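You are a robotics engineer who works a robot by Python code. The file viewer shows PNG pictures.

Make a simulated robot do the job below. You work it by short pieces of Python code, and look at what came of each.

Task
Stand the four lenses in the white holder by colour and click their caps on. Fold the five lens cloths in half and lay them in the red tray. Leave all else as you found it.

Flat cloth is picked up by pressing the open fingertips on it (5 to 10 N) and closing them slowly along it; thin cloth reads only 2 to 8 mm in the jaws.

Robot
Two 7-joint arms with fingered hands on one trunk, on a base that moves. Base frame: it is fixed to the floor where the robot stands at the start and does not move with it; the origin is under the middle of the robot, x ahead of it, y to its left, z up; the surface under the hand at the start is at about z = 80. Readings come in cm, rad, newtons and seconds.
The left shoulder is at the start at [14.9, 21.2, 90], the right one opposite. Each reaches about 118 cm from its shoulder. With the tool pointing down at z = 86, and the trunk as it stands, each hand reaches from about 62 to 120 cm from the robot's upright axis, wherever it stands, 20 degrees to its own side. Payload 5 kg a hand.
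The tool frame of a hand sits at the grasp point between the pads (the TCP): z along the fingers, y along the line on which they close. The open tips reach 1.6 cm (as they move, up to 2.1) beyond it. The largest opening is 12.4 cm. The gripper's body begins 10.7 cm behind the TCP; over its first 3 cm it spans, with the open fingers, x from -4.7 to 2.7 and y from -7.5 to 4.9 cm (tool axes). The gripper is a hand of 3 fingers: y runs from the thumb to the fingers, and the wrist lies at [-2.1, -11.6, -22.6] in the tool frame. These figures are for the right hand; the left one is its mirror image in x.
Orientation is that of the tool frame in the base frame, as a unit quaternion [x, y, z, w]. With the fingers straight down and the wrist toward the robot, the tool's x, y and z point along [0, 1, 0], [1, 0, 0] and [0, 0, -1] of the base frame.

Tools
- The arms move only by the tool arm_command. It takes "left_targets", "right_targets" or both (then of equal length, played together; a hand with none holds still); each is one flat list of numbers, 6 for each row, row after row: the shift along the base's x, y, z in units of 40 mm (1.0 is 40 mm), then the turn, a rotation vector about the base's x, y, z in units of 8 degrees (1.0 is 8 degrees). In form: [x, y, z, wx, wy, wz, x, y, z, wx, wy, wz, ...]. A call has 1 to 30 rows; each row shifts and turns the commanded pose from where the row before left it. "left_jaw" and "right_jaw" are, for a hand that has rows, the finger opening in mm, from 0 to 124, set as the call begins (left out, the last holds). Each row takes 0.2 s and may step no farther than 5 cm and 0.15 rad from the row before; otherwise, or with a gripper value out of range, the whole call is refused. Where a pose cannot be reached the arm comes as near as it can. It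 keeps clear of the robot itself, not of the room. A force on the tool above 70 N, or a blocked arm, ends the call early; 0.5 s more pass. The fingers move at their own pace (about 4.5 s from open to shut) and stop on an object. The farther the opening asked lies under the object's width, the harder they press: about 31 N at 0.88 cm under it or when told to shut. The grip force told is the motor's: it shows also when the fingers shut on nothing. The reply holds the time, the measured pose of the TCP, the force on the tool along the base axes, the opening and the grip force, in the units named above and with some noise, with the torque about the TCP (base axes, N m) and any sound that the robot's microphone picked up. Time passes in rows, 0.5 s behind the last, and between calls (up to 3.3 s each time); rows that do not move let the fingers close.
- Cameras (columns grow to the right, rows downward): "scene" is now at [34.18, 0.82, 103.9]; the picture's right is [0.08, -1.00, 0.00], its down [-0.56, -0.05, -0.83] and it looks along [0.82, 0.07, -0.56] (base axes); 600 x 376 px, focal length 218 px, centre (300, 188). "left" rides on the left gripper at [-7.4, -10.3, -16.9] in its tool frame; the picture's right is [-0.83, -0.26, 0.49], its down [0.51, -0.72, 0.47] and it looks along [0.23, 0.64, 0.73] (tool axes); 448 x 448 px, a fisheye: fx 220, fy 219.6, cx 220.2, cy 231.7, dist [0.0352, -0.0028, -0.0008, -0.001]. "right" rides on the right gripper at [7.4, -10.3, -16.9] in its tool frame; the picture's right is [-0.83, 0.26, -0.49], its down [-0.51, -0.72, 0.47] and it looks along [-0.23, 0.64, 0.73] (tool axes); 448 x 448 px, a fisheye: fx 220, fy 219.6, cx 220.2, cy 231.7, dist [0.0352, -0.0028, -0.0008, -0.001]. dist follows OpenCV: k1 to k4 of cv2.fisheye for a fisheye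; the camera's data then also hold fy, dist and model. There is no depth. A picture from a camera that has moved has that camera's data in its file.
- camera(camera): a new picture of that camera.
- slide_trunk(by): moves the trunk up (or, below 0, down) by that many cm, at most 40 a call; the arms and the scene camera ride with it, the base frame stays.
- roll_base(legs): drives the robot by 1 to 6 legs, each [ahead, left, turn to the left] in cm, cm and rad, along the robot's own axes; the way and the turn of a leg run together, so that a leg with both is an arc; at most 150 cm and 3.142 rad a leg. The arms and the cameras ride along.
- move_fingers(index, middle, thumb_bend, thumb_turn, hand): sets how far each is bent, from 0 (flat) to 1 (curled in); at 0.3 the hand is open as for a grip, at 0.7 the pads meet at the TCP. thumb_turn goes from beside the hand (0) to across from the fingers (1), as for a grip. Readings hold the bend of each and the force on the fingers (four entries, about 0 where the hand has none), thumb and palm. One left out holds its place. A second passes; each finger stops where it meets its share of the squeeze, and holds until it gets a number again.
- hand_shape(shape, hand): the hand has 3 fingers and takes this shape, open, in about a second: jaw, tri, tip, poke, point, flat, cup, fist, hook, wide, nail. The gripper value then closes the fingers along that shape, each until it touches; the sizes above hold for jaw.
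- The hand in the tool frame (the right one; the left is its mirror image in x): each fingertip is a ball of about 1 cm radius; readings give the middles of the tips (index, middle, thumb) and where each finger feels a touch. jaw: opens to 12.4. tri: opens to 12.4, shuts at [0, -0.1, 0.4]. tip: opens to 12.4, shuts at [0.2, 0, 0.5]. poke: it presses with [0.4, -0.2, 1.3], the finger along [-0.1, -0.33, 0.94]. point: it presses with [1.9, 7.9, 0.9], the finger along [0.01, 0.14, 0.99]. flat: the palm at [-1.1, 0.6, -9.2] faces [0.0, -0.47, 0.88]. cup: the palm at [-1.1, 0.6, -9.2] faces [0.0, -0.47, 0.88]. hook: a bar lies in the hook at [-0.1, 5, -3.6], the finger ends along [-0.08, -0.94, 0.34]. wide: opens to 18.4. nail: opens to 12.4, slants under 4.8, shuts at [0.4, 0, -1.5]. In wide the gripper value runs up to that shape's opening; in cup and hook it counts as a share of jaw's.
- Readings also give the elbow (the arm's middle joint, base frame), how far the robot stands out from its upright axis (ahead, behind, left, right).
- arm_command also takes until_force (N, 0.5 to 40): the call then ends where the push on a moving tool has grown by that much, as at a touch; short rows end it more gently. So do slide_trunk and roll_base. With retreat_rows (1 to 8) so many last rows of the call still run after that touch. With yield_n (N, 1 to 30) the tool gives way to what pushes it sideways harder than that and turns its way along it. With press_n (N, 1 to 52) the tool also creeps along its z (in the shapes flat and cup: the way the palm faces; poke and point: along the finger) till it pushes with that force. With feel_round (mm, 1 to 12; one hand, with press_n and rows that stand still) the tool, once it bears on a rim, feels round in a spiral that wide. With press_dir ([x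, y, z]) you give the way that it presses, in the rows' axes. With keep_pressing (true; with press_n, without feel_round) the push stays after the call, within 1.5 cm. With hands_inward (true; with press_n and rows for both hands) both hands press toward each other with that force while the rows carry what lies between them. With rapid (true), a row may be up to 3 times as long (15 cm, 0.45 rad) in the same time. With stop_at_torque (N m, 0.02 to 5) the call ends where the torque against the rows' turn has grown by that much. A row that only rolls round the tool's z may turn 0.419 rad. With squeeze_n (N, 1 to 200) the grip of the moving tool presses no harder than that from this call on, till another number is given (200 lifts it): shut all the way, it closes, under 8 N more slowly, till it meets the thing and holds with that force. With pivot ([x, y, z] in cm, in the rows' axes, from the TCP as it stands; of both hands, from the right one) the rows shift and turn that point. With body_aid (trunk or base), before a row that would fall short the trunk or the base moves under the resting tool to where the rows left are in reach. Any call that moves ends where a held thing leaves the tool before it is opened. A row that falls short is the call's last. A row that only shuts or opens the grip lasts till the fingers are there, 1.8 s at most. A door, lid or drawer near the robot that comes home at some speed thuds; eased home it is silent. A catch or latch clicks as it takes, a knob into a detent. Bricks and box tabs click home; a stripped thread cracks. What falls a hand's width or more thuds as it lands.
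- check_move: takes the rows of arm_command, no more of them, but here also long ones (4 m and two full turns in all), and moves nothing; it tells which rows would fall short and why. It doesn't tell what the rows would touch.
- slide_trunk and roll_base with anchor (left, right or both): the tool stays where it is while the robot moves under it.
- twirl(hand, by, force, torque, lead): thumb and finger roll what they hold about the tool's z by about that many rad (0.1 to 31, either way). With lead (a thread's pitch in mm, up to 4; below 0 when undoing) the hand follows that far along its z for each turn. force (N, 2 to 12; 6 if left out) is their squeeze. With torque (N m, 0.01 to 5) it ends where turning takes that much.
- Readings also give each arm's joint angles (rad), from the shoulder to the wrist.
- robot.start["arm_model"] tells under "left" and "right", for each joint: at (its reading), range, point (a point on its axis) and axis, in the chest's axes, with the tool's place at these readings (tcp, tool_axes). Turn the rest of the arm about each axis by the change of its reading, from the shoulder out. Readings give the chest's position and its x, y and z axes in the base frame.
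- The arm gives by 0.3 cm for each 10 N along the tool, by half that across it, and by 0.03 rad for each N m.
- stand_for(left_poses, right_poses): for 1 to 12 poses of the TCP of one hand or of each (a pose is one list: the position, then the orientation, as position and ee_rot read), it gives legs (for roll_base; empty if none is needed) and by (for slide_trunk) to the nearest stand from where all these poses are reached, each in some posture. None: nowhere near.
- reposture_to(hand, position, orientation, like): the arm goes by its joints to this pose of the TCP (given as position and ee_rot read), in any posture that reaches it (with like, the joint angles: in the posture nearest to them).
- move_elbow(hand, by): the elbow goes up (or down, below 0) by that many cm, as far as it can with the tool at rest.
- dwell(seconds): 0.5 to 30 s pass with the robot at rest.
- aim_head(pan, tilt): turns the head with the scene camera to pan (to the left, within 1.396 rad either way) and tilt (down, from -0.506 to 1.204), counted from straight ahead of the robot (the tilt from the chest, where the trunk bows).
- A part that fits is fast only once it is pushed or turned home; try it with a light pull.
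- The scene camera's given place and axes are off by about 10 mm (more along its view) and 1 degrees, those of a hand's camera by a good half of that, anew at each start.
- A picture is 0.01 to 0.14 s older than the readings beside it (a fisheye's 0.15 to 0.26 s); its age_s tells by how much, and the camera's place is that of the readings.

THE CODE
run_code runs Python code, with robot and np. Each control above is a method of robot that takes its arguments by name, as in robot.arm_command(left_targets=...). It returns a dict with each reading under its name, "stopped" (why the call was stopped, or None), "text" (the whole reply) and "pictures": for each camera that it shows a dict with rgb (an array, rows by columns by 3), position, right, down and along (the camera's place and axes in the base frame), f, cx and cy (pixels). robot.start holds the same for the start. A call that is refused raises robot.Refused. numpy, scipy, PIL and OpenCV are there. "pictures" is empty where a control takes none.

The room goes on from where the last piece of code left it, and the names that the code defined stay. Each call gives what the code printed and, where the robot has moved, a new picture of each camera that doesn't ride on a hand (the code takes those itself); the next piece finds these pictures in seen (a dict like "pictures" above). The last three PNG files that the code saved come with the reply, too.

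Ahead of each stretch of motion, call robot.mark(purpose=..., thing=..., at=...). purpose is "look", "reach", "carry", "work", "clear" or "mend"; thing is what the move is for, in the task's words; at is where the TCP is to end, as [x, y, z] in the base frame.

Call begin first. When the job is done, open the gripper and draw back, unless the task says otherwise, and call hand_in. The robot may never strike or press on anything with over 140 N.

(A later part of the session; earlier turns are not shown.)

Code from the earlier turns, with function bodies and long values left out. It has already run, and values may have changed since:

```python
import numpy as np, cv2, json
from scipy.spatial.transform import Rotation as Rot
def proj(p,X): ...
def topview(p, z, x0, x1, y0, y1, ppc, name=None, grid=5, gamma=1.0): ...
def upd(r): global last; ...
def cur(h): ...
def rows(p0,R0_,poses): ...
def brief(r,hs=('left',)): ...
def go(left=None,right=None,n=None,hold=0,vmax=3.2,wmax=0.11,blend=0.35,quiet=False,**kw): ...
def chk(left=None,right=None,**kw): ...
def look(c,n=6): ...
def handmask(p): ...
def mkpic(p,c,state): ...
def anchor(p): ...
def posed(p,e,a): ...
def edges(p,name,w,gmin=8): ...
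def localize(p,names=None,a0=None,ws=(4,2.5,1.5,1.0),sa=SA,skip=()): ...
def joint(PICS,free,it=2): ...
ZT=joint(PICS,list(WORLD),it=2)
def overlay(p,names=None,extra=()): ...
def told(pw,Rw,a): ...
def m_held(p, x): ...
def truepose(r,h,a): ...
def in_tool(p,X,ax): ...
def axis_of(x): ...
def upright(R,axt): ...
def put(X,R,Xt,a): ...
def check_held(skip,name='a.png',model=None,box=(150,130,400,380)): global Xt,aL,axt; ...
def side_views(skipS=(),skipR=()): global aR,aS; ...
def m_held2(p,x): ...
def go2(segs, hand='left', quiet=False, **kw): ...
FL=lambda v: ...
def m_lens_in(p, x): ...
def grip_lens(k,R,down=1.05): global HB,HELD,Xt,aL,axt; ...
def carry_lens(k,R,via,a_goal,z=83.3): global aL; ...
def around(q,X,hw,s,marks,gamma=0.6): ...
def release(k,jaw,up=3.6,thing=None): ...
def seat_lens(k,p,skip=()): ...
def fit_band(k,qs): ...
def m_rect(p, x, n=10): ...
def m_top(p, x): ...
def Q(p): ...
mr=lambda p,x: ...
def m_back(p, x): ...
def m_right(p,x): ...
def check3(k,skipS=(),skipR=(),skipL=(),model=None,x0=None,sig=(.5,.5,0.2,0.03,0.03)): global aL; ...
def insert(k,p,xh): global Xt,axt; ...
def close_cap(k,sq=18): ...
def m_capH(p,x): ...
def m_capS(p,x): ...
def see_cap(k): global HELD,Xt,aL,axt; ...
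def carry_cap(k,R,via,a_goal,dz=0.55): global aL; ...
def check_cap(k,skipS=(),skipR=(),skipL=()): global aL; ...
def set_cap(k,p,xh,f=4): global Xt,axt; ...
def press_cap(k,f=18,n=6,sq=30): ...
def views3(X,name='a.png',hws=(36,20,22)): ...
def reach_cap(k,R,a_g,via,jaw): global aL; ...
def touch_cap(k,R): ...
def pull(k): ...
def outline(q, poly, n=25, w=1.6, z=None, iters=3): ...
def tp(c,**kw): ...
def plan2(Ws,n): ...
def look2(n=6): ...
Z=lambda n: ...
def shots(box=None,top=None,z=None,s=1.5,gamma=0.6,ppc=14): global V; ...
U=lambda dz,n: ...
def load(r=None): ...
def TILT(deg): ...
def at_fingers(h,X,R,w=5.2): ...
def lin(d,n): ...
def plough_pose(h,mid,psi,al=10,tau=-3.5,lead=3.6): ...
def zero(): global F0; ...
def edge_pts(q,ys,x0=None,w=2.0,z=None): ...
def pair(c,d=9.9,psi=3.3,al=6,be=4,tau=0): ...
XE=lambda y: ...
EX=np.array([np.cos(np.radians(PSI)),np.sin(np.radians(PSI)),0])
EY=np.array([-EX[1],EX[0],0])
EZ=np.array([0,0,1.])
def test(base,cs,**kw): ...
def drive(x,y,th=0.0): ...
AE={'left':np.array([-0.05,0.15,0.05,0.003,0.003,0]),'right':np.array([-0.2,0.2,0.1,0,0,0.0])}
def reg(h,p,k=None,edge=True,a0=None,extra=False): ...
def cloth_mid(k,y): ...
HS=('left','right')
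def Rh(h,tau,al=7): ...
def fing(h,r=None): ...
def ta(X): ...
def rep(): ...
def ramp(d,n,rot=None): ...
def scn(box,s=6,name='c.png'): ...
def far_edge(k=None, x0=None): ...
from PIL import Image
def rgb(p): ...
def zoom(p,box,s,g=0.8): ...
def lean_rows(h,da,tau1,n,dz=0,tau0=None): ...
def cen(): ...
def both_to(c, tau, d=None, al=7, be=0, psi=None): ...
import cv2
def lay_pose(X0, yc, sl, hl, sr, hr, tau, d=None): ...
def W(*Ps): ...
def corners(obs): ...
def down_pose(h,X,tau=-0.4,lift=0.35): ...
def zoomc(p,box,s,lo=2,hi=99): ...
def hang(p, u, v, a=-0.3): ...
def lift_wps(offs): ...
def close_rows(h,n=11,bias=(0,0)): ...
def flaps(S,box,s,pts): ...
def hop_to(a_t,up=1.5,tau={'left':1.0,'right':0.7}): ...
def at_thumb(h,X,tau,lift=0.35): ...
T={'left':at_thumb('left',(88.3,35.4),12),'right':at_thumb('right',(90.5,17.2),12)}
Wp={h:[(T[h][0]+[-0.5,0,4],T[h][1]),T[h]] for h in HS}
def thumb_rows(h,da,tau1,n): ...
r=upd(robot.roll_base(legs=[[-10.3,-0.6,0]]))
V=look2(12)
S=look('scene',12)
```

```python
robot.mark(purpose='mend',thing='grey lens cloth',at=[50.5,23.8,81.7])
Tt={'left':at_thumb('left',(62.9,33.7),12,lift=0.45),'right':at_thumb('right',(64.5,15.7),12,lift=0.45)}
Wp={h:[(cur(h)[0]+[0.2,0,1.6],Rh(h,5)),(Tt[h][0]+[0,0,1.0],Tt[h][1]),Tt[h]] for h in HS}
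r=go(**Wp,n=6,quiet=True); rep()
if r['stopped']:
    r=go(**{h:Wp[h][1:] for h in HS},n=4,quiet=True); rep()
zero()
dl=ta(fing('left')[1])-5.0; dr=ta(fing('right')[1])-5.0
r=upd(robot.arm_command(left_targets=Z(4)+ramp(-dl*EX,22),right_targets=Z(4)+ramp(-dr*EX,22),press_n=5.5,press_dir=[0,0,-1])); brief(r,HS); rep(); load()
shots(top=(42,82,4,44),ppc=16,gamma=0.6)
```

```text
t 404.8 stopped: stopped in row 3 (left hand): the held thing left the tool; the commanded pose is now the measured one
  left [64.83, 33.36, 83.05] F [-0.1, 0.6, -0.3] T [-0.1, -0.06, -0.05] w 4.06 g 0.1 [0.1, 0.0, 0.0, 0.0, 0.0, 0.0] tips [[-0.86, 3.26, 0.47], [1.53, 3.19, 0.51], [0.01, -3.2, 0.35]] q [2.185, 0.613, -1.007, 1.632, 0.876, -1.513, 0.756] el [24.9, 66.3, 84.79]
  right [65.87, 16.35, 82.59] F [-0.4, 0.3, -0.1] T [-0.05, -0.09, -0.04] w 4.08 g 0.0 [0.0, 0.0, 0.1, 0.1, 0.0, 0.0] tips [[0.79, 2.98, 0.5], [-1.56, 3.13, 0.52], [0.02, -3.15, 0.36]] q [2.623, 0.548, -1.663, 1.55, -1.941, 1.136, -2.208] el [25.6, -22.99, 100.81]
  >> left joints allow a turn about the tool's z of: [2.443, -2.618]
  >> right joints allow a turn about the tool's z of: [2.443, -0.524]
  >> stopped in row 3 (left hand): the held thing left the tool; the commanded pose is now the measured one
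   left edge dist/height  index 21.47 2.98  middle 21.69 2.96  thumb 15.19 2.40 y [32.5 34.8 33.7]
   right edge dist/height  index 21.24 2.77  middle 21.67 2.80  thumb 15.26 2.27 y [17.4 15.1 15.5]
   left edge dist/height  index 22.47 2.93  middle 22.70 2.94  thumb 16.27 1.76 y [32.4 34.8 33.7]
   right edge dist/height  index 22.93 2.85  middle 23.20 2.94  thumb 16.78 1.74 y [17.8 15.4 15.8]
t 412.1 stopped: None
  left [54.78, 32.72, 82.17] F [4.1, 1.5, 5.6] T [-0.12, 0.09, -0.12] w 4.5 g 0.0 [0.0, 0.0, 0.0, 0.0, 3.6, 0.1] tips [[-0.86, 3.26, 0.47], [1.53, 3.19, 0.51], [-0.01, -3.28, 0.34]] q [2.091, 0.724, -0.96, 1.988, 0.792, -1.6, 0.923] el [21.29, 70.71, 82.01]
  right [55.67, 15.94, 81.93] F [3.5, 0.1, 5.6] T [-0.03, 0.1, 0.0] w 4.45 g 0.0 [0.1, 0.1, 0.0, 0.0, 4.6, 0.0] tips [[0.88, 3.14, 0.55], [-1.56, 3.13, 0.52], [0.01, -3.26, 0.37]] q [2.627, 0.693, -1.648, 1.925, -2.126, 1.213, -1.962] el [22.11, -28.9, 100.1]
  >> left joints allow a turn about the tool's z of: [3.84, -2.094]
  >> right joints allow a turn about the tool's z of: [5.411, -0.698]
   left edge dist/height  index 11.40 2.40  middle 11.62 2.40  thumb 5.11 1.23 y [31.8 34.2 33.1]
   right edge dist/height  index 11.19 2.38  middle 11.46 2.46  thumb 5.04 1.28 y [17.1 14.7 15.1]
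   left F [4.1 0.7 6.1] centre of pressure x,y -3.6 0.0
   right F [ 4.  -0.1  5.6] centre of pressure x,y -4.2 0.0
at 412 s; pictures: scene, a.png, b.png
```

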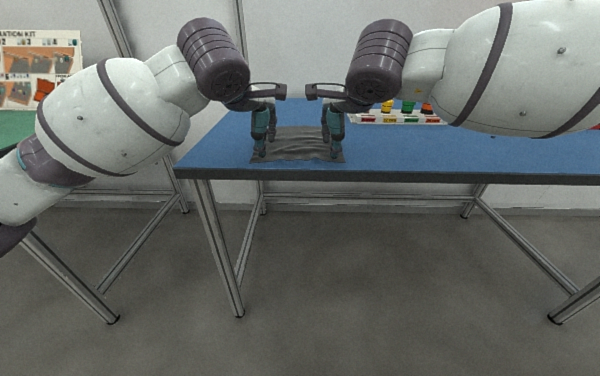

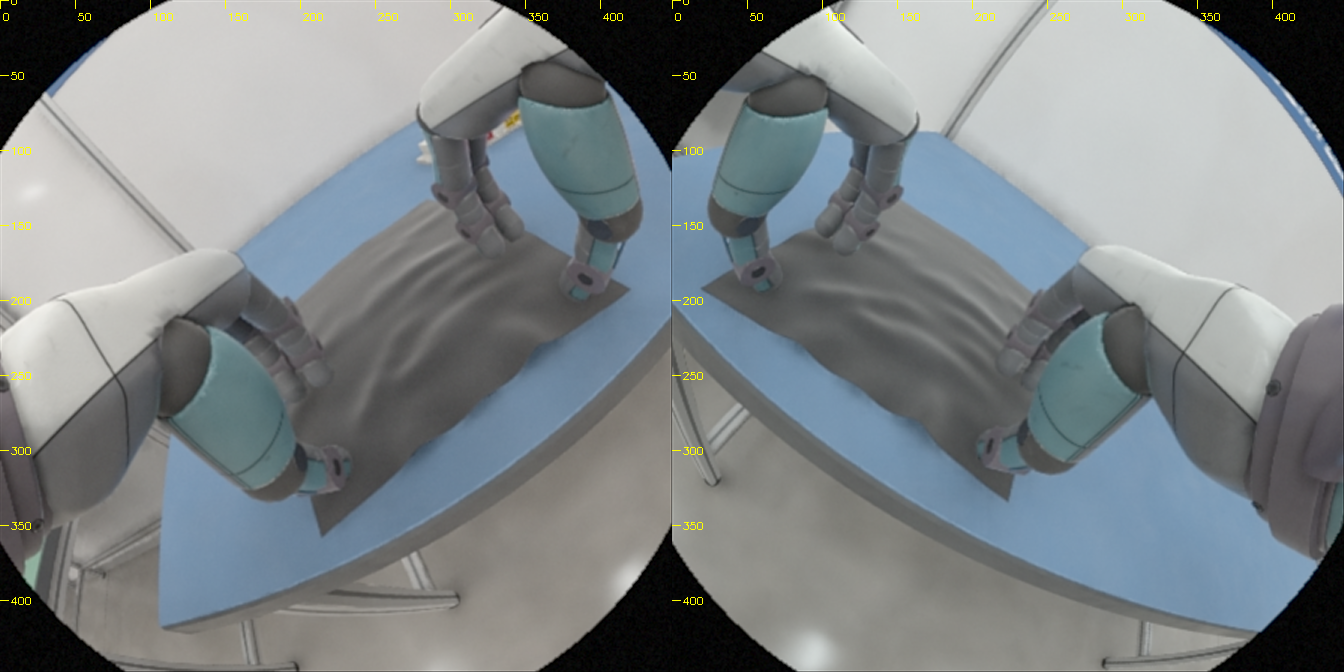

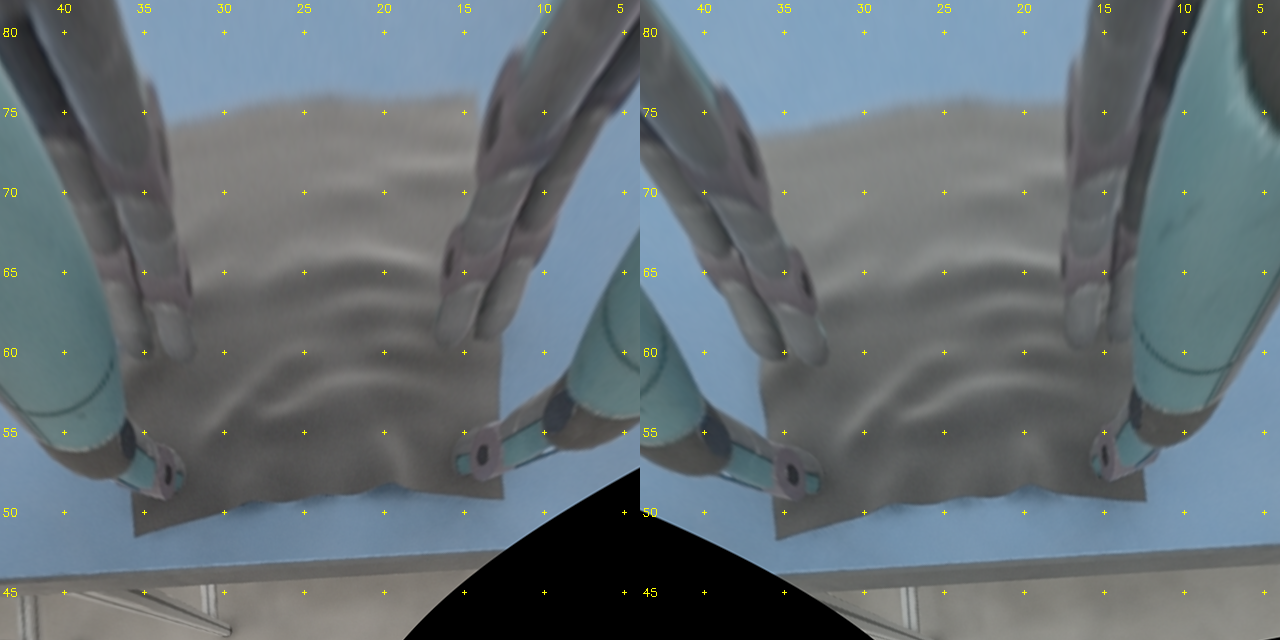

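```python
robot.mark(purpose='work',thing='grey lens cloth',at=[46,23.8,81.4])
def thumb_rows2(h,d,tau1,n):
    p,R=cur(h); o=np.array([0,-3.25,0.33]); X0_=p+R.apply(o); R1=Rh(h,tau1); rv=(R1*R.inv()).as_rotvec()
    w=np.ones(n); w[0]=0.5; s=np.cumsum(w)/w.sum(); ps=[]
    for t in s:
        Rt=Rot.from_rotvec(rv*t)*R; ps.append((X0_+t*d-Rt.apply(o),Rt))
    return rows(p,R,ps)
tl=thumb_rows2('left',-3.9*EX+0.65*EY,1.0,9)+lin(-5.2*EX,11)+lin(-0.25*EX,1)
tr_=thumb_rows2('right',-4.5*EX-0.65*EY,0.7,9)+lin(-5.2*EX,11)+lin(-0.25*EX,1)
r=upd(robot.arm_command(left_targets=tl,right_targets=tr_,press_n=5.5,press_dir=[0,0,-1])); brief(r,HS); rep(); load()
shots(top=(38,78,4,44),ppc=16,gamma=0.6); S=scn((200,120,380,220),7)
```

```text
t 416.8 stopped: None
  left [45.48, 32.8, 81.38] F [2.2, 1.2, 5.0] T [-0.03, -0.25, -0.07] w 4.34 g 0.1 [0.0, 0.0, 0.0, 0.1, 0.0, 0.0] tips [[-0.91, 2.63, 0.39], [1.6, 3.37, 0.46], [-0.04, -3.27, 0.44]] q [2.072, 0.756, -0.897, 2.126, 0.981, -1.782, 1.007] el [20.22, 72.01, 81.82]
  right [45.98, 14.68, 81.14] F [3.4, 0.3, 5.8] T [-0.04, -0.35, 0.05] w 4.42 g 0.1 [0.1, 0.1, 0.0, 0.1, 0.1, 0.1] tips [[0.88, 3.14, 0.55], [-1.56, 3.13, 0.52], [0.01, -3.26, 0.37]] q [2.649, 0.756, -1.606, 2.072, -1.927, 1.346, -1.948] el [20.11, -31.3, 100.6]
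  >> left joints allow a turn about the tool's z of: [3.84, -1.92]
  >> right joints allow a turn about the tool's z of: [5.236, -0.698]
   left edge dist/height  index 1.46 1.13  middle 2.51 1.09  thumb -4.28 0.88 y [31.9 34.3 33.1]
   right edge dist/height  index 1.40 1.03  middle 1.69 1.07  thumb -4.84 1.06 y [15.8 13.4 13.8]
   left F [2.2 0.4 5.5] centre of pressure x,y 2.7 1.7
   right F [3.9 0.1 5.8] centre of pressure x,y 3.7 -0.2
at 418 s; pictures: scene, a.png, b.png, c.png
```

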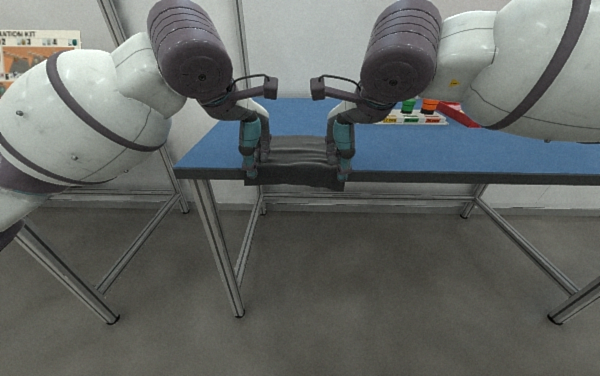

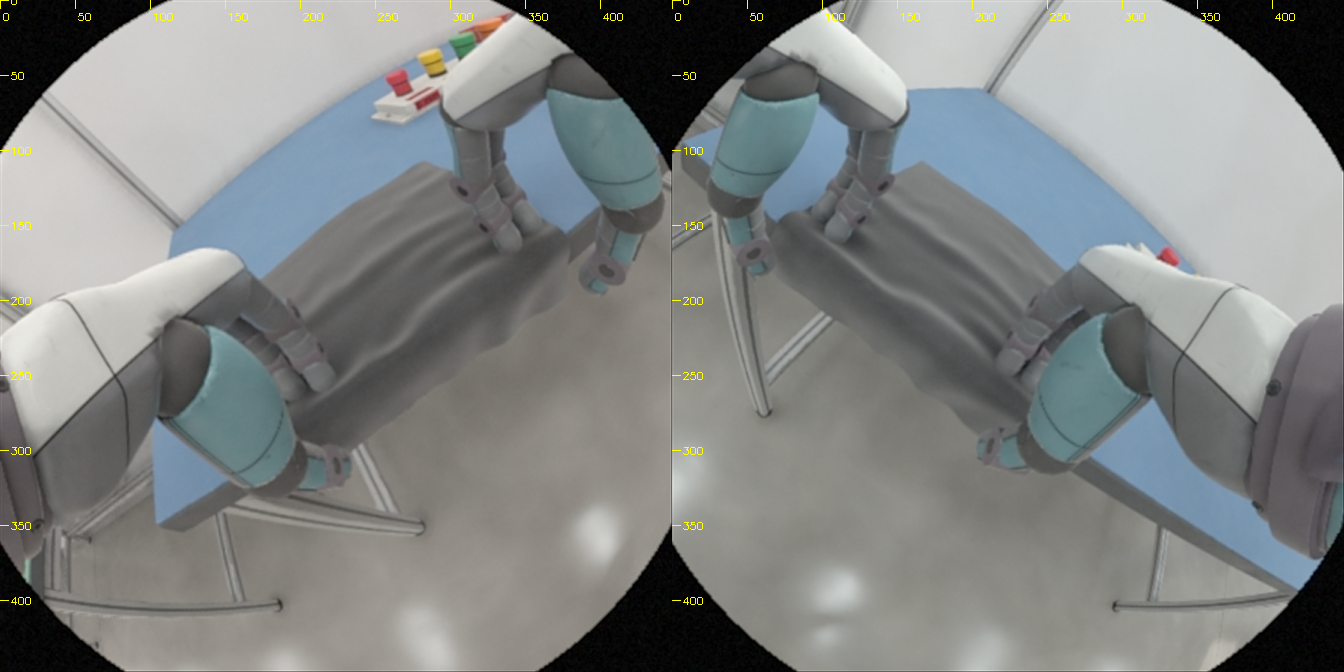

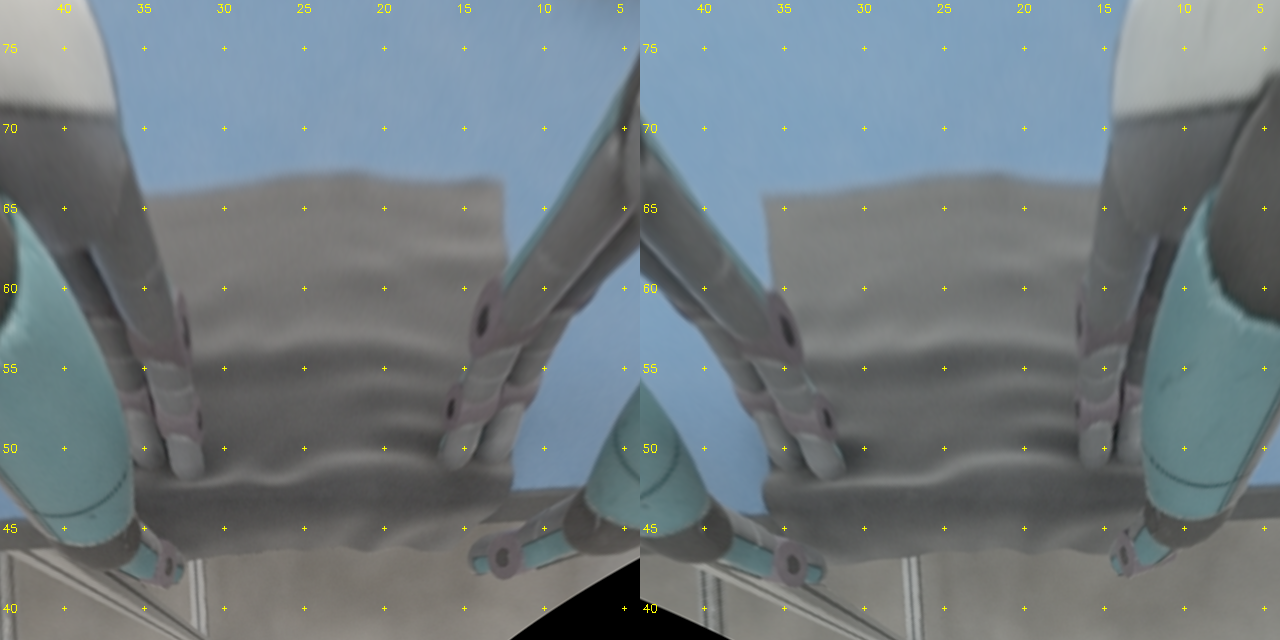

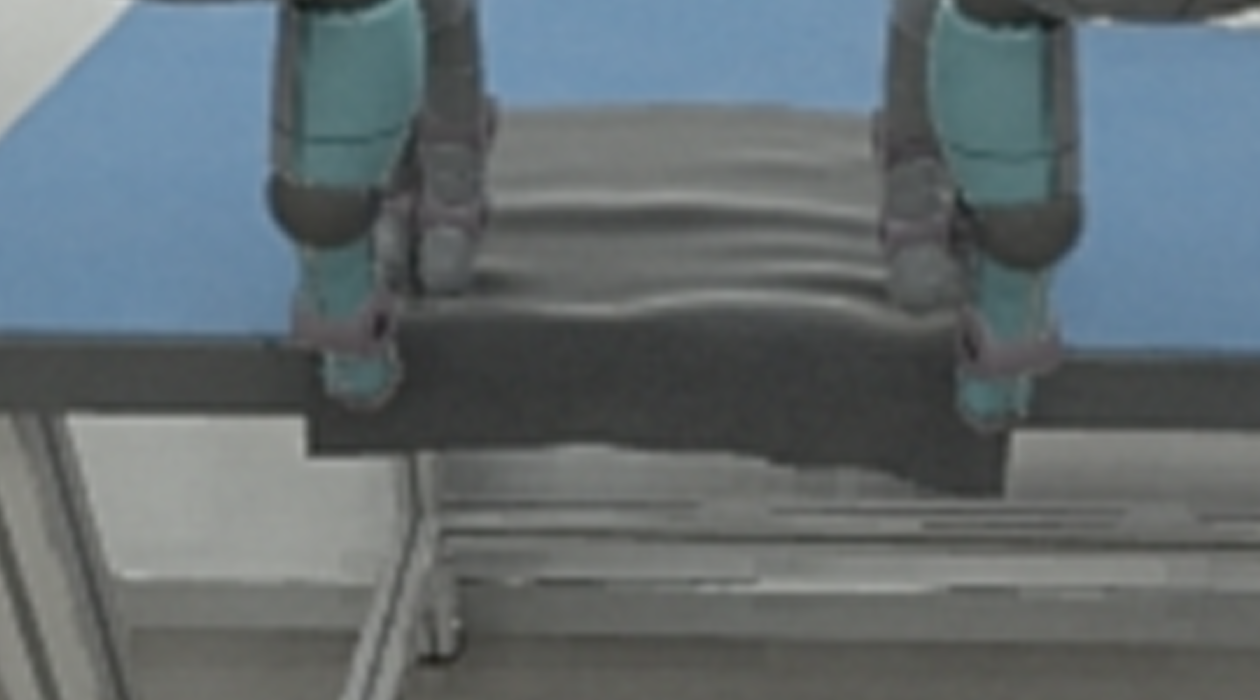

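```python
for u,v in((308,455),(620,447),(1005,495)):
    X=hang(S,200+u/7,120+v/7); print(X.round(1),'hang',round(ZT-X[2],1))
for h in HS:
    q=Q(V[h]); V[h]['mask']=handmask(V[h]); q=Q(V[h])
    E=edge_pts(q,np.r_[np.arange(2,11,1.0),np.arange(37,46,1.0)],x0=XE,w=1.0)
    print(h,[(int(y),round(x-XE(y),2)) for y,x in E])
```

```text
[46.1 37.  75. ] hang 5.1
[46.7 26.  75.5] hang 4.5
[47.5 12.4 73.7] hang 6.3
left [(2, np.float64(-0.88)), (3, np.float64(-0.52)), (4, np.float64(0.08)), (5, np.float64(-0.88)), (6, np.float64(-0.12)), (7, np.float64(0.04)), (8, np.float64(-0.4)), (9, np.float64(-0.44)), (10, np.float64(-0.4))]
right [(37, np.float64(-0.48)), (38, np.float64(-0.28)), (39, np.float64(0.24)), (40, np.float64(-0.08)), (41, np.float64(-0.76)), (42, np.float64(-0.88)), (43, np.float64(-0.88)), (44, np.float64(-0.88)), (45, np.float64(-0.88))]
at 418 s; pictures: none, as the robot has not moved
```

```python
V=look2(10)
ims=[topview(Q(V[h]),ZT,42,54,2,48,28,gamma=0.8,grid=2) for h in HS]
Image.fromarray(np.vstack(ims)).save('b.png')
for h in HS:
    q=Q(V[h]); out=[]
    for y in (5,7,9,10,38,39,40,42):
        xs=np.arange(44,51,0.05); X=np.c_[xs,np.full_like(xs,y),np.full_like(xs,ZT)]; uv=proj(q,X).astype(np.float32)
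        c_=cv2.remap(np.asarray(q['rgb'],np.float32),uv[:,0][None],uv[:,1][None],cv2.INTER_LINEAR)[0]
        b=c_[:,2]-c_[:,0]; hi=np.median(b[-25:]); i=np.where(b<hi/2)[0]
        out.append((y,round(xs[i.max()]-XE(y),2) if len(i) and hi>25 else None))
    print(h,out)
```

```text
left [(5, None), (7, np.float64(0.4)), (9, np.float64(-0.38)), (10, np.float64(-0.37)), (38, np.float64(-2.16)), (39, np.float64(-2.15)), (40, np.float64(-1.94)), (42, np.float64(0.27))]
right [(5, None), (7, np.float64(-0.75)), (9, np.float64(-2.38)), (10, np.float64(-2.32)), (38, np.float64(-0.31)), (39, np.float64(0.3)), (40, np.float64(1.21)), (42, None)]
at 418 s; pictures: b.png
```

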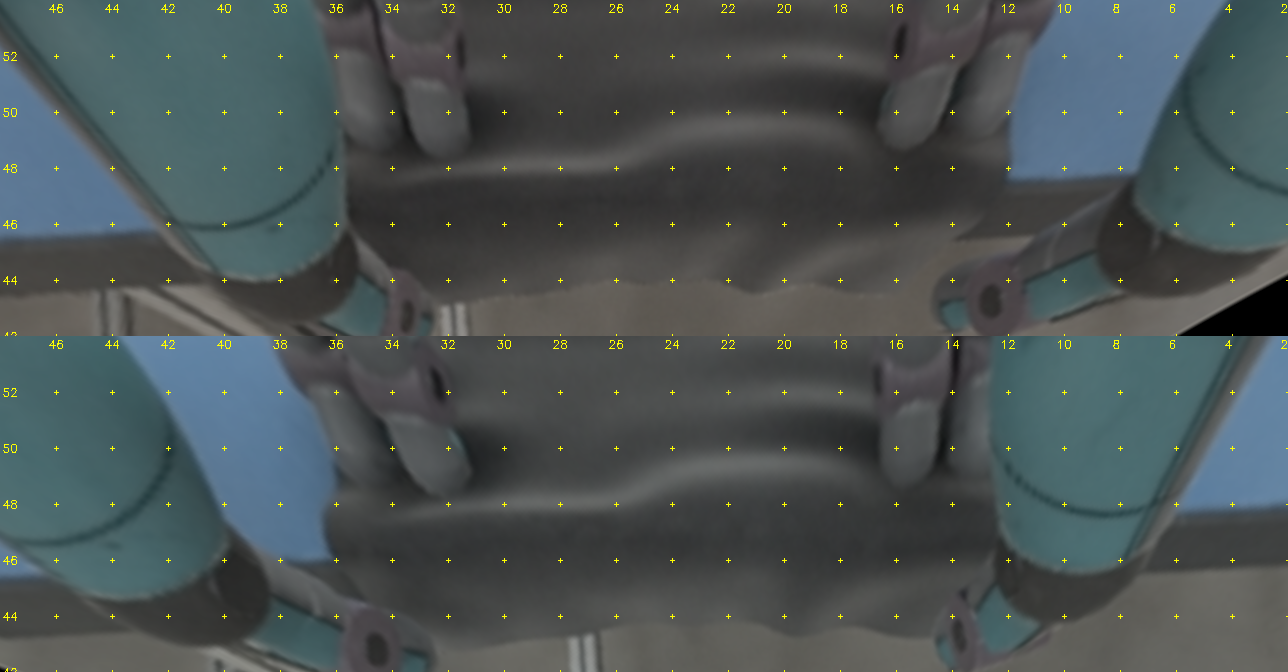

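```python
AE['left'][0]+=0.36; AE['right'][0]+=0.42
def hop_xy(Xt,up=1.6,tau={'left':1.0,'right':0.7}):
    o={}
    for h in HS:
        p,R=cur(h); pt,Rt=down_pose(h,Xt[h],tau=tau[h],lift=0.5)
        o[h]=[(p+up*EZ+0.03*(pt-p),R),(pt+(up-0.6)*EZ-0.12*(pt-p),Rt),(pt,Rt)]
    return o
Xt={'left':np.array([XE(33.3),33.3,0])+11.35*EX,'right':np.array([XE(14.7),14.7,0])+11.1*EX}
H=hop_xy(Xt)
r=go(**H,n=7,quiet=True)
if r['stopped']: r=go(**{h:H[h][1:] for h in HS},n=5,quiet=True)
rep(); zero()
r=upd(robot.arm_command(left_targets=Z(5)+ramp(-6.95*EX,15),right_targets=Z(5)+ramp(-6.7*EX,15),press_n=5.5,press_dir=[0,0,-1])); brief(r,HS); rep(); load()
shots(top=(38,78,4,44),ppc=16,gamma=0.6); S=scn((200,120,380,240),7)
```

```text
left edge dist/height  index 11.06 1.36  middle 11.38 1.27  thumb 4.84 1.38 y [32.7 35.  33.9]
   right edge dist/height  index 10.75 1.35  middle 11.14 1.41  thumb 4.54 1.53 y [16.4 14.1 14.5]
t 424.2 stopped: None
  left [47.37, 33.14, 81.41] F [2.4, 1.1, 4.2] T [-0.13, -0.18, -0.05] w 4.5 g 0.2 [1.8, 0.0, 0.0, 0.0, 0.0, 0.0] tips [[-0.72, 3.18, 0.52], [1.54, 3.16, 0.47], [0.07, -3.42, 0.44]] q [2.068, 0.738, -0.887, 2.068, 0.979, -1.772, 0.967] el [20.69, 71.41, 81.5]
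  right [48.35, 14.93, 81.16] F [3.5, 1.0, 5.3] T [0.09, -0.24, -0.05] w 4.42 g 0.0 [5.5, 0.0, 0.1, 0.0, 0.0, 0.0] tips [[0.86, 3.23, 0.49], [-1.6, 3.19, 0.53], [0.01, -3.26, 0.37]] q [2.625, 0.731, -1.59, 2.005, -1.923, 1.339, -1.988] el [20.99, -30.41, 100.0]
  >> left joints allow a turn about the tool's z of: [3.84, -2.094]
  >> right joints allow a turn about the tool's z of: [5.411, -0.698]
   left edge dist/height  index 4.30 1.00  middle 4.55 1.05  thumb -2.16 0.95 y [32.4 34.6 33.6]
   right edge dist/height  index 4.29 1.09  middle 4.55 1.05  thumb -2.05 1.11 y [16.1 13.7 14.1]
   left F [2.5 0.5 4.6] centre of pressure x,y 1.8 -0.6
   right F [3.8 1.2 5.5] centre of pressure x,y 1.9 0.8
at 425 s; pictures: scene, a.png, b.png, c.png
```

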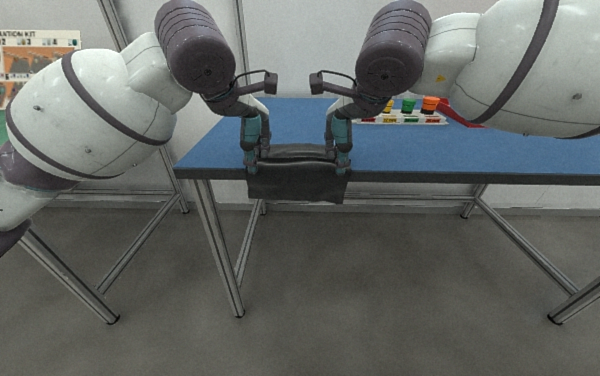

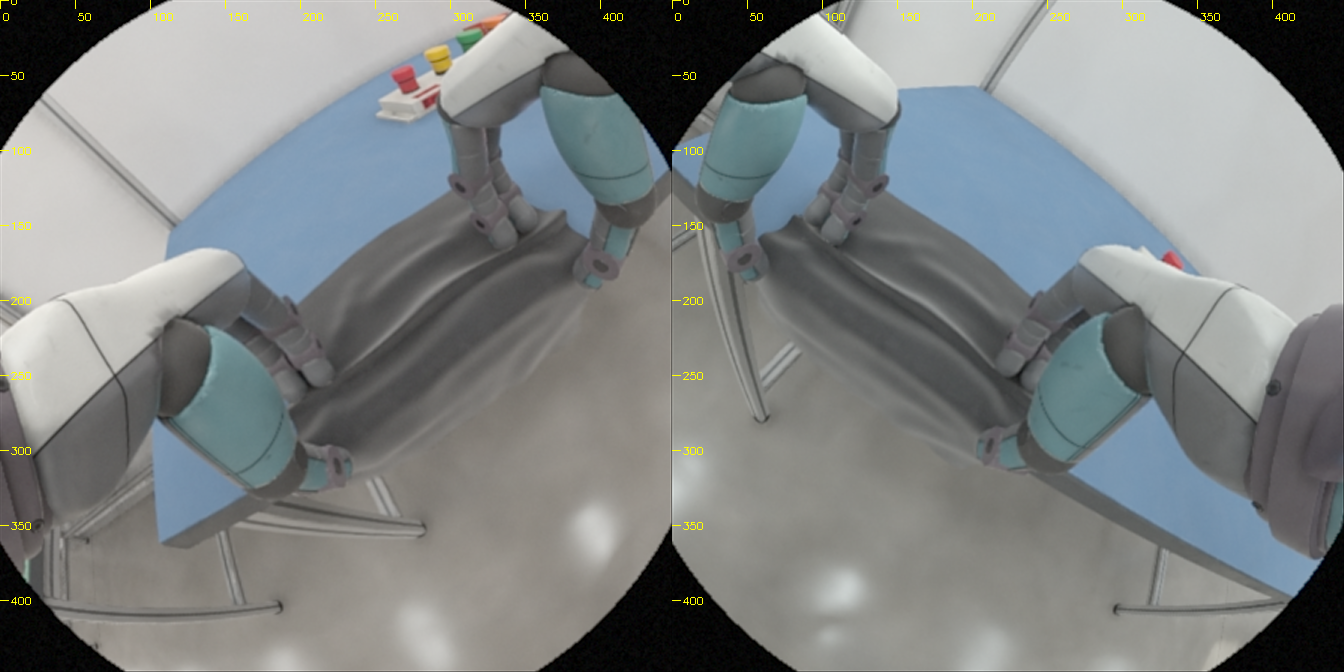

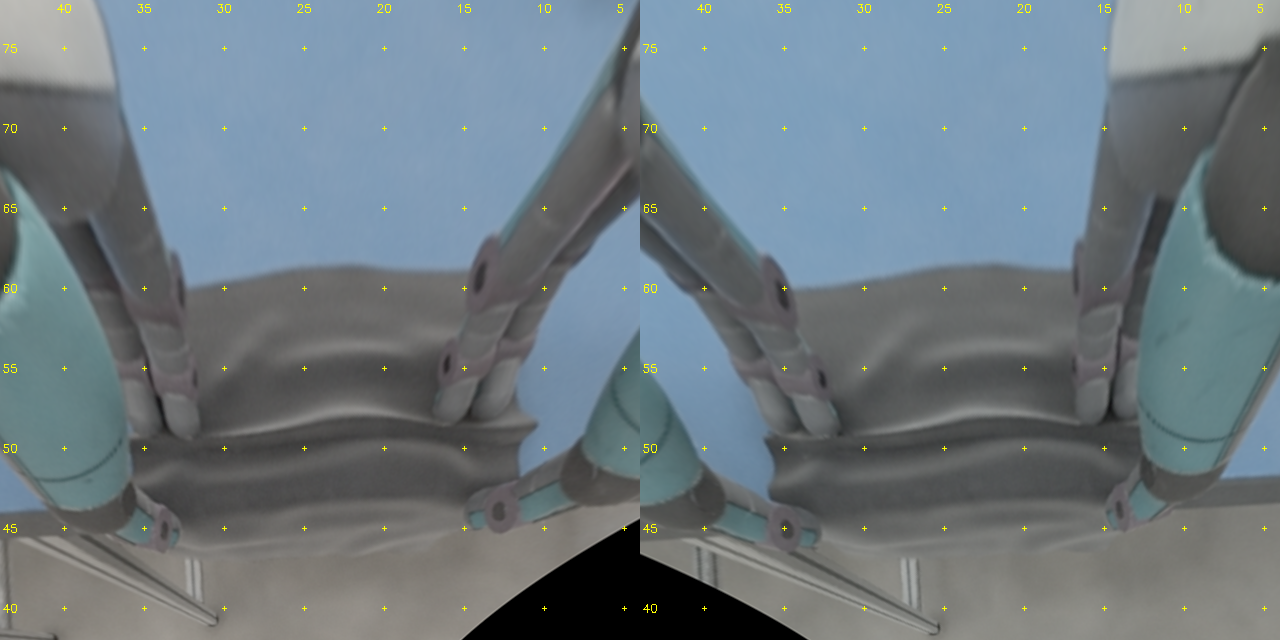

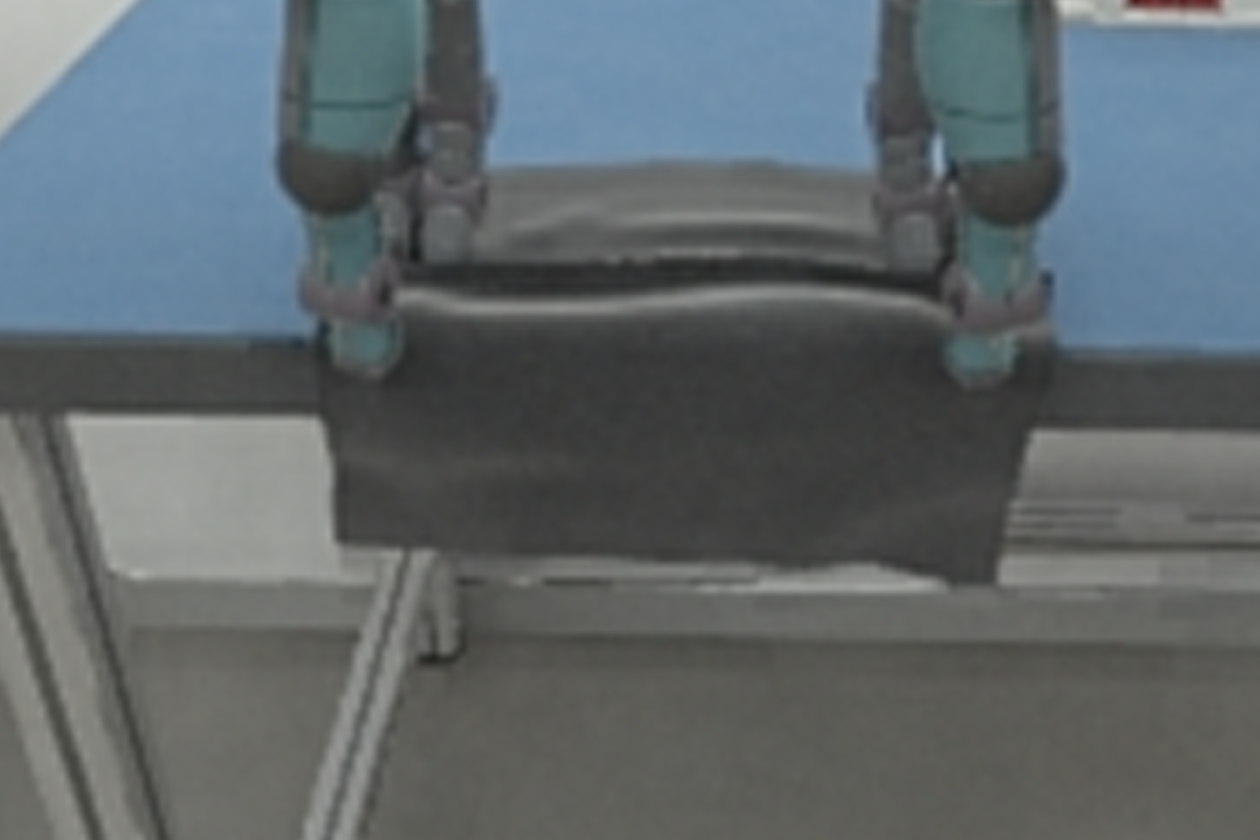

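```python
a={h+'_targets':lean_rows(h,4.15-ta(fing(h)[0]),30,9,dz=2.85) for h in HS}
r=upd(robot.arm_command(**a)); rep()
zero()
a={h+'_targets':Z(4)+ramp(-(fing(h)[0][2]-(ZT+0.95))*EZ,8) for h in HS}
r=upd(robot.arm_command(**a,press_n=4,press_dir=[float(v) for v in EX])); brief(r,HS); rep(); load()
shots(); S=scn((200,120,380,240),7)
```

```text
left edge dist/height  index 3.98 3.40  middle 4.17 3.58  thumb -1.61 0.44 y [32.4 34.6 33.5]
   right edge dist/height  index 3.81 3.61  middle 4.17 3.72  thumb -1.66 0.63 y [16.  13.6 14.1]
t 430.4 stopped: None
  left [47.65, 33.21, 80.09] F [-5.9, 0.7, 4.3] T [-0.06, 0.19, -0.08] w 4.55 g 0.1 [0.0, 0.0, 0.0, 0.0, 0.1, 0.1] tips [[-0.72, 3.18, 0.52], [1.54, 3.16, 0.47], [-0.03, -3.27, 0.39]] q [1.93, 0.846, -0.969, 2.33, 0.438, -1.562, 1.072] el [16.08, 75.12, 77.67]
  right [48.67, 14.98, 79.56] F [-3.9, 0.1, 1.4] T [-0.02, -0.09, -0.09] w 4.55 g 0.1 [0.0, 0.0, 0.0, 0.1, 0.0, 0.0] tips [[0.87, 3.12, 0.46], [-1.6, 3.19, 0.53], [-0.02, -3.42, 0.3]] q [2.525, 0.806, -1.663, 2.269, -2.616, 1.318, -1.691] el [19.61, -33.12, 95.6]
  >> left joints allow a turn about the tool's z of: [4.363, -0.524]
  >> right joints allow a turn about the tool's z of: [5.236, -1.047]
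   left edge dist/height  index 4.44 1.17  middle 4.63 1.34  thumb -1.15 -1.77 y [32.4 34.7 33.6]
   right edge dist/height  index 4.34 0.99  middle 4.69 1.11  thumb -1.31 -1.99 y [16.1 13.7 14.1]
   left F [-6.2  0.   4.2] centre of pressure x,y -1.5 0.2
   right F [-3.4 -0.2  1.1] centre of pressure x,y 11.6 2.1
at 431 s; pictures: scene, a.png, c.png
```

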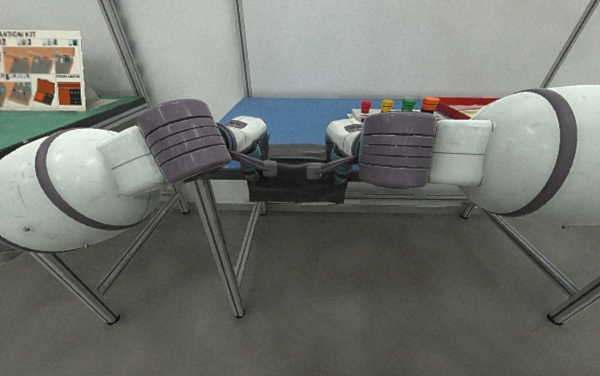

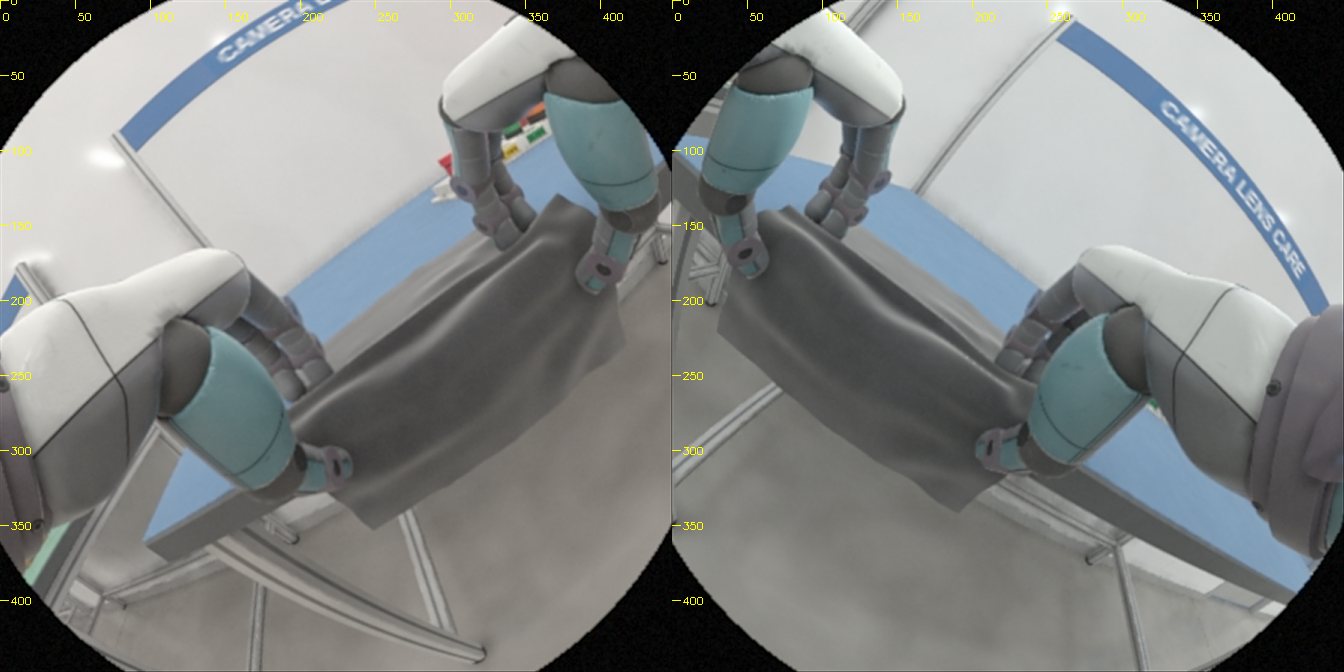

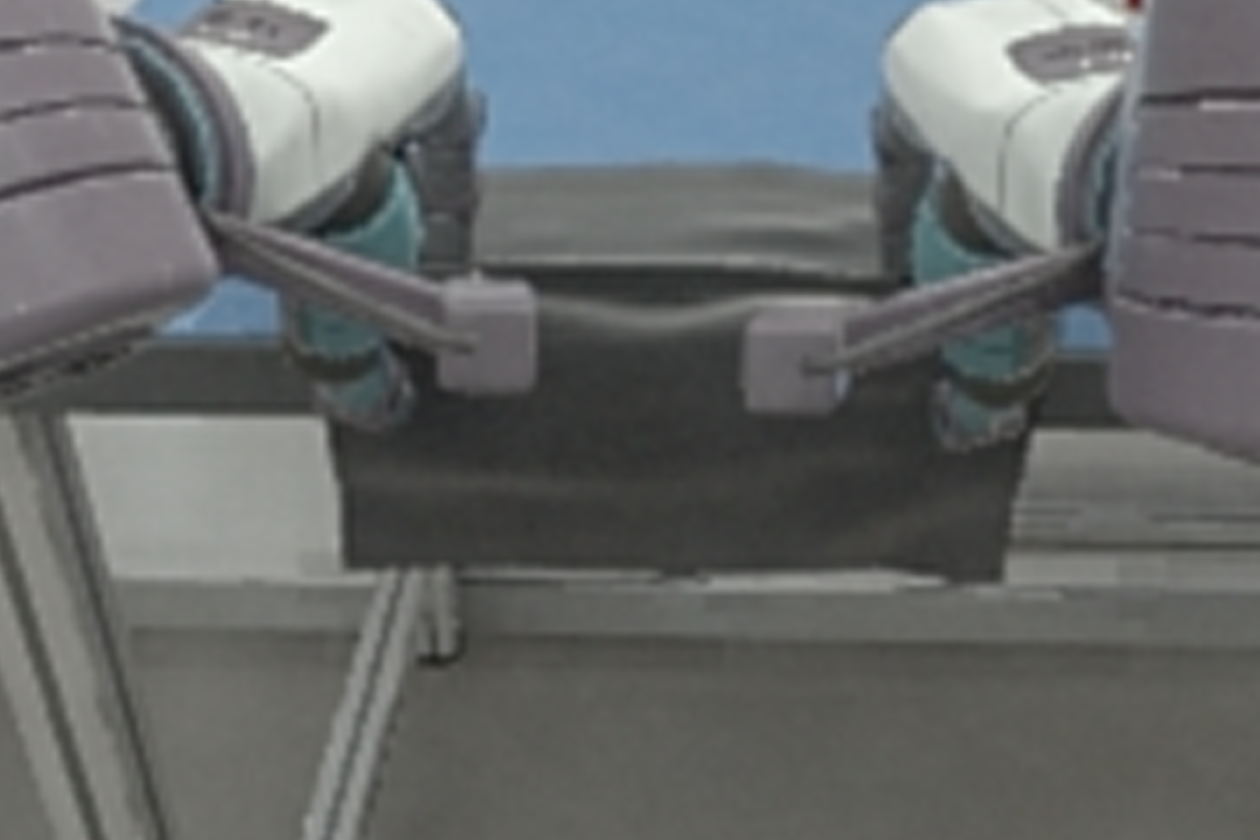

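```python
r=upd(robot.arm_command(left_targets=close_rows('left',bias=(0.08,0.08)),right_targets=close_rows('right',bias=(0.08,0.0)),left_jaw=0,right_jaw=0,squeeze_n=12)); brief(r,HS); rep()
shots()
```

```text
left shift -2.19 0.88
right shift -2.11 1.09
t 435.2 stopped: None
  left [45.66, 33.09, 80.94] F [-0.2, -0.6, 3.4] T [-0.06, -0.01, -0.07] w 0.47 g 12.8 [0.0, 0.3, 0.0, 0.1, 0.0, 0.0] tips [[-0.83, 0.76, 0.52], [1.54, 0.61, 0.4], [-0.11, -1.26, 0.17]] q [1.934, 0.848, -0.951, 2.377, 0.449, -1.606, 1.084] el [15.99, 75.21, 77.91]
  right [46.79, 14.9, 80.68] F [1.5, 1.7, 3.5] T [0.03, -0.07, 0.01] w 0.55 g 11.9 [0.0, 0.0, 0.0, 0.1, 0.0, 0.1] tips [[0.8, 0.79, 0.38], [-1.58, 0.86, 0.56], [0.1, -1.26, 0.19]] q [2.541, 0.817, -1.644, 2.316, -2.597, 1.354, -1.684] el [19.11, -33.59, 96.11]
  >> left joints allow a turn about the tool's z of: [4.363, -0.524]
  >> right joints allow a turn about the tool's z of: [5.061, -1.047]
   left edge dist/height  index 0.34 0.86  middle 0.39 1.03  thumb -1.51 0.22 y [32.4 34.8 33.2]
   right edge dist/height  index 0.41 1.06  middle 0.81 1.08  thumb -1.38 0.26 y [15.6 13.2 14.5]
at 436 s; pictures: scene, a.png
```

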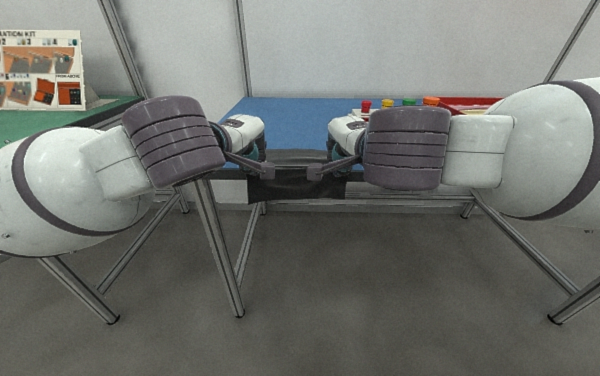

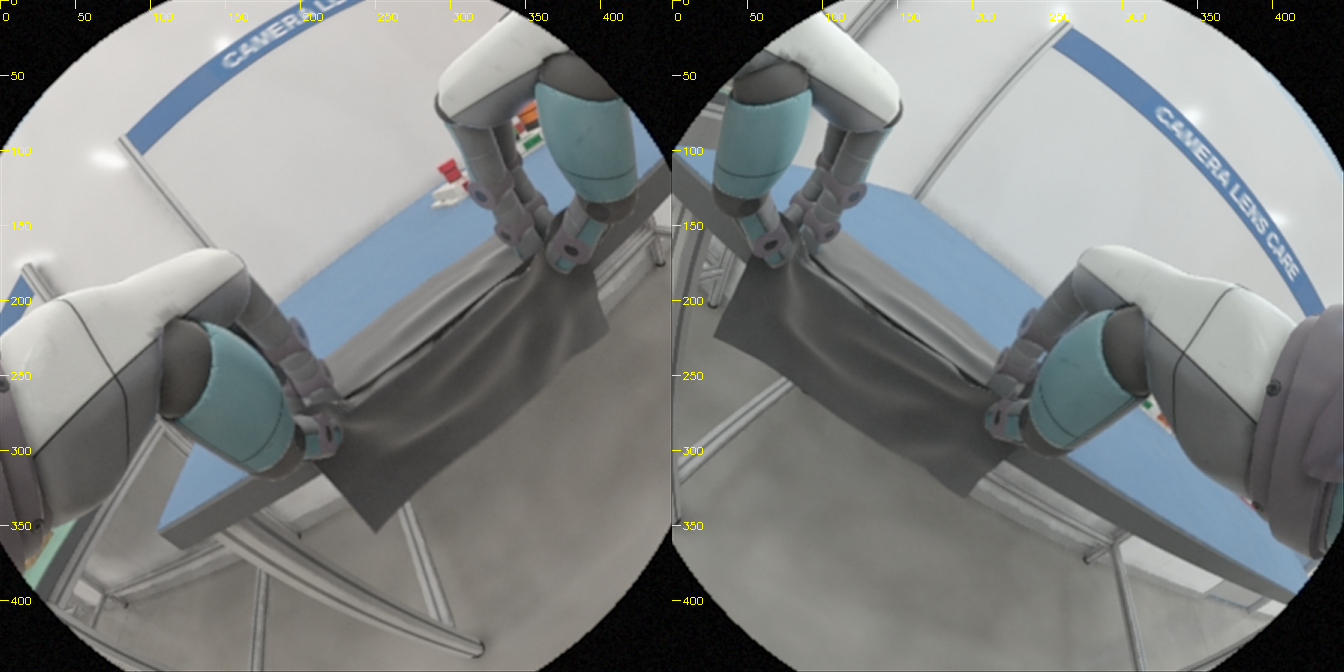

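```python
robot.mark(purpose='carry',thing='grey lens cloth',at=[95,-62,84])
r=go(**lift_wps([(-0.3,0,4,24),(0.5,-1,11,15),(8,-8.0,19.5,4)]),vmax=2.8,squeeze_n=16,hold=2)
shots(); S=scn((230,30,410,170),6)
```

```text
t 438.6 stopped: None
  left [54.18, 25.52, 100.27] F [0.2, 0.4, -0.6] T [-0.13, -0.04, -0.07] w 0.0 g 15.7 [0.1, 0.0, 0.1, 0.1, 0.0, 0.0] tips [[-0.89, 0.61, 0.55], [1.5, 0.48, 0.4], [-0.09, -1.3, 0.21]] q [2.494, 0.522, -1.044, 1.688, 1.112, -1.782, 0.925] el [26.82, 62.4, 97.59]
  right [55.24, 7.37, 100.01] F [-0.9, 0.7, -0.7] T [-0.05, -0.2, -0.07] w 0.05 g 16.0 [0.1, 0.0, 0.0, 0.0, 0.0, 0.0] tips [[0.79, 0.55, 0.53], [-1.61, 0.66, 0.47], [0.08, -1.39, 0.35]] q [2.691, 0.723, -1.34, 1.688, -1.784, 1.492, -2.356] el [20.09, -30.19, 103.29]
  >> left joints allow a turn about the tool's z of: [2.443, -1.047]
  >> right joints allow a turn about the tool's z of: [1.396, -0.524]
at 440 s; pictures: scene, a.png, c.png
```

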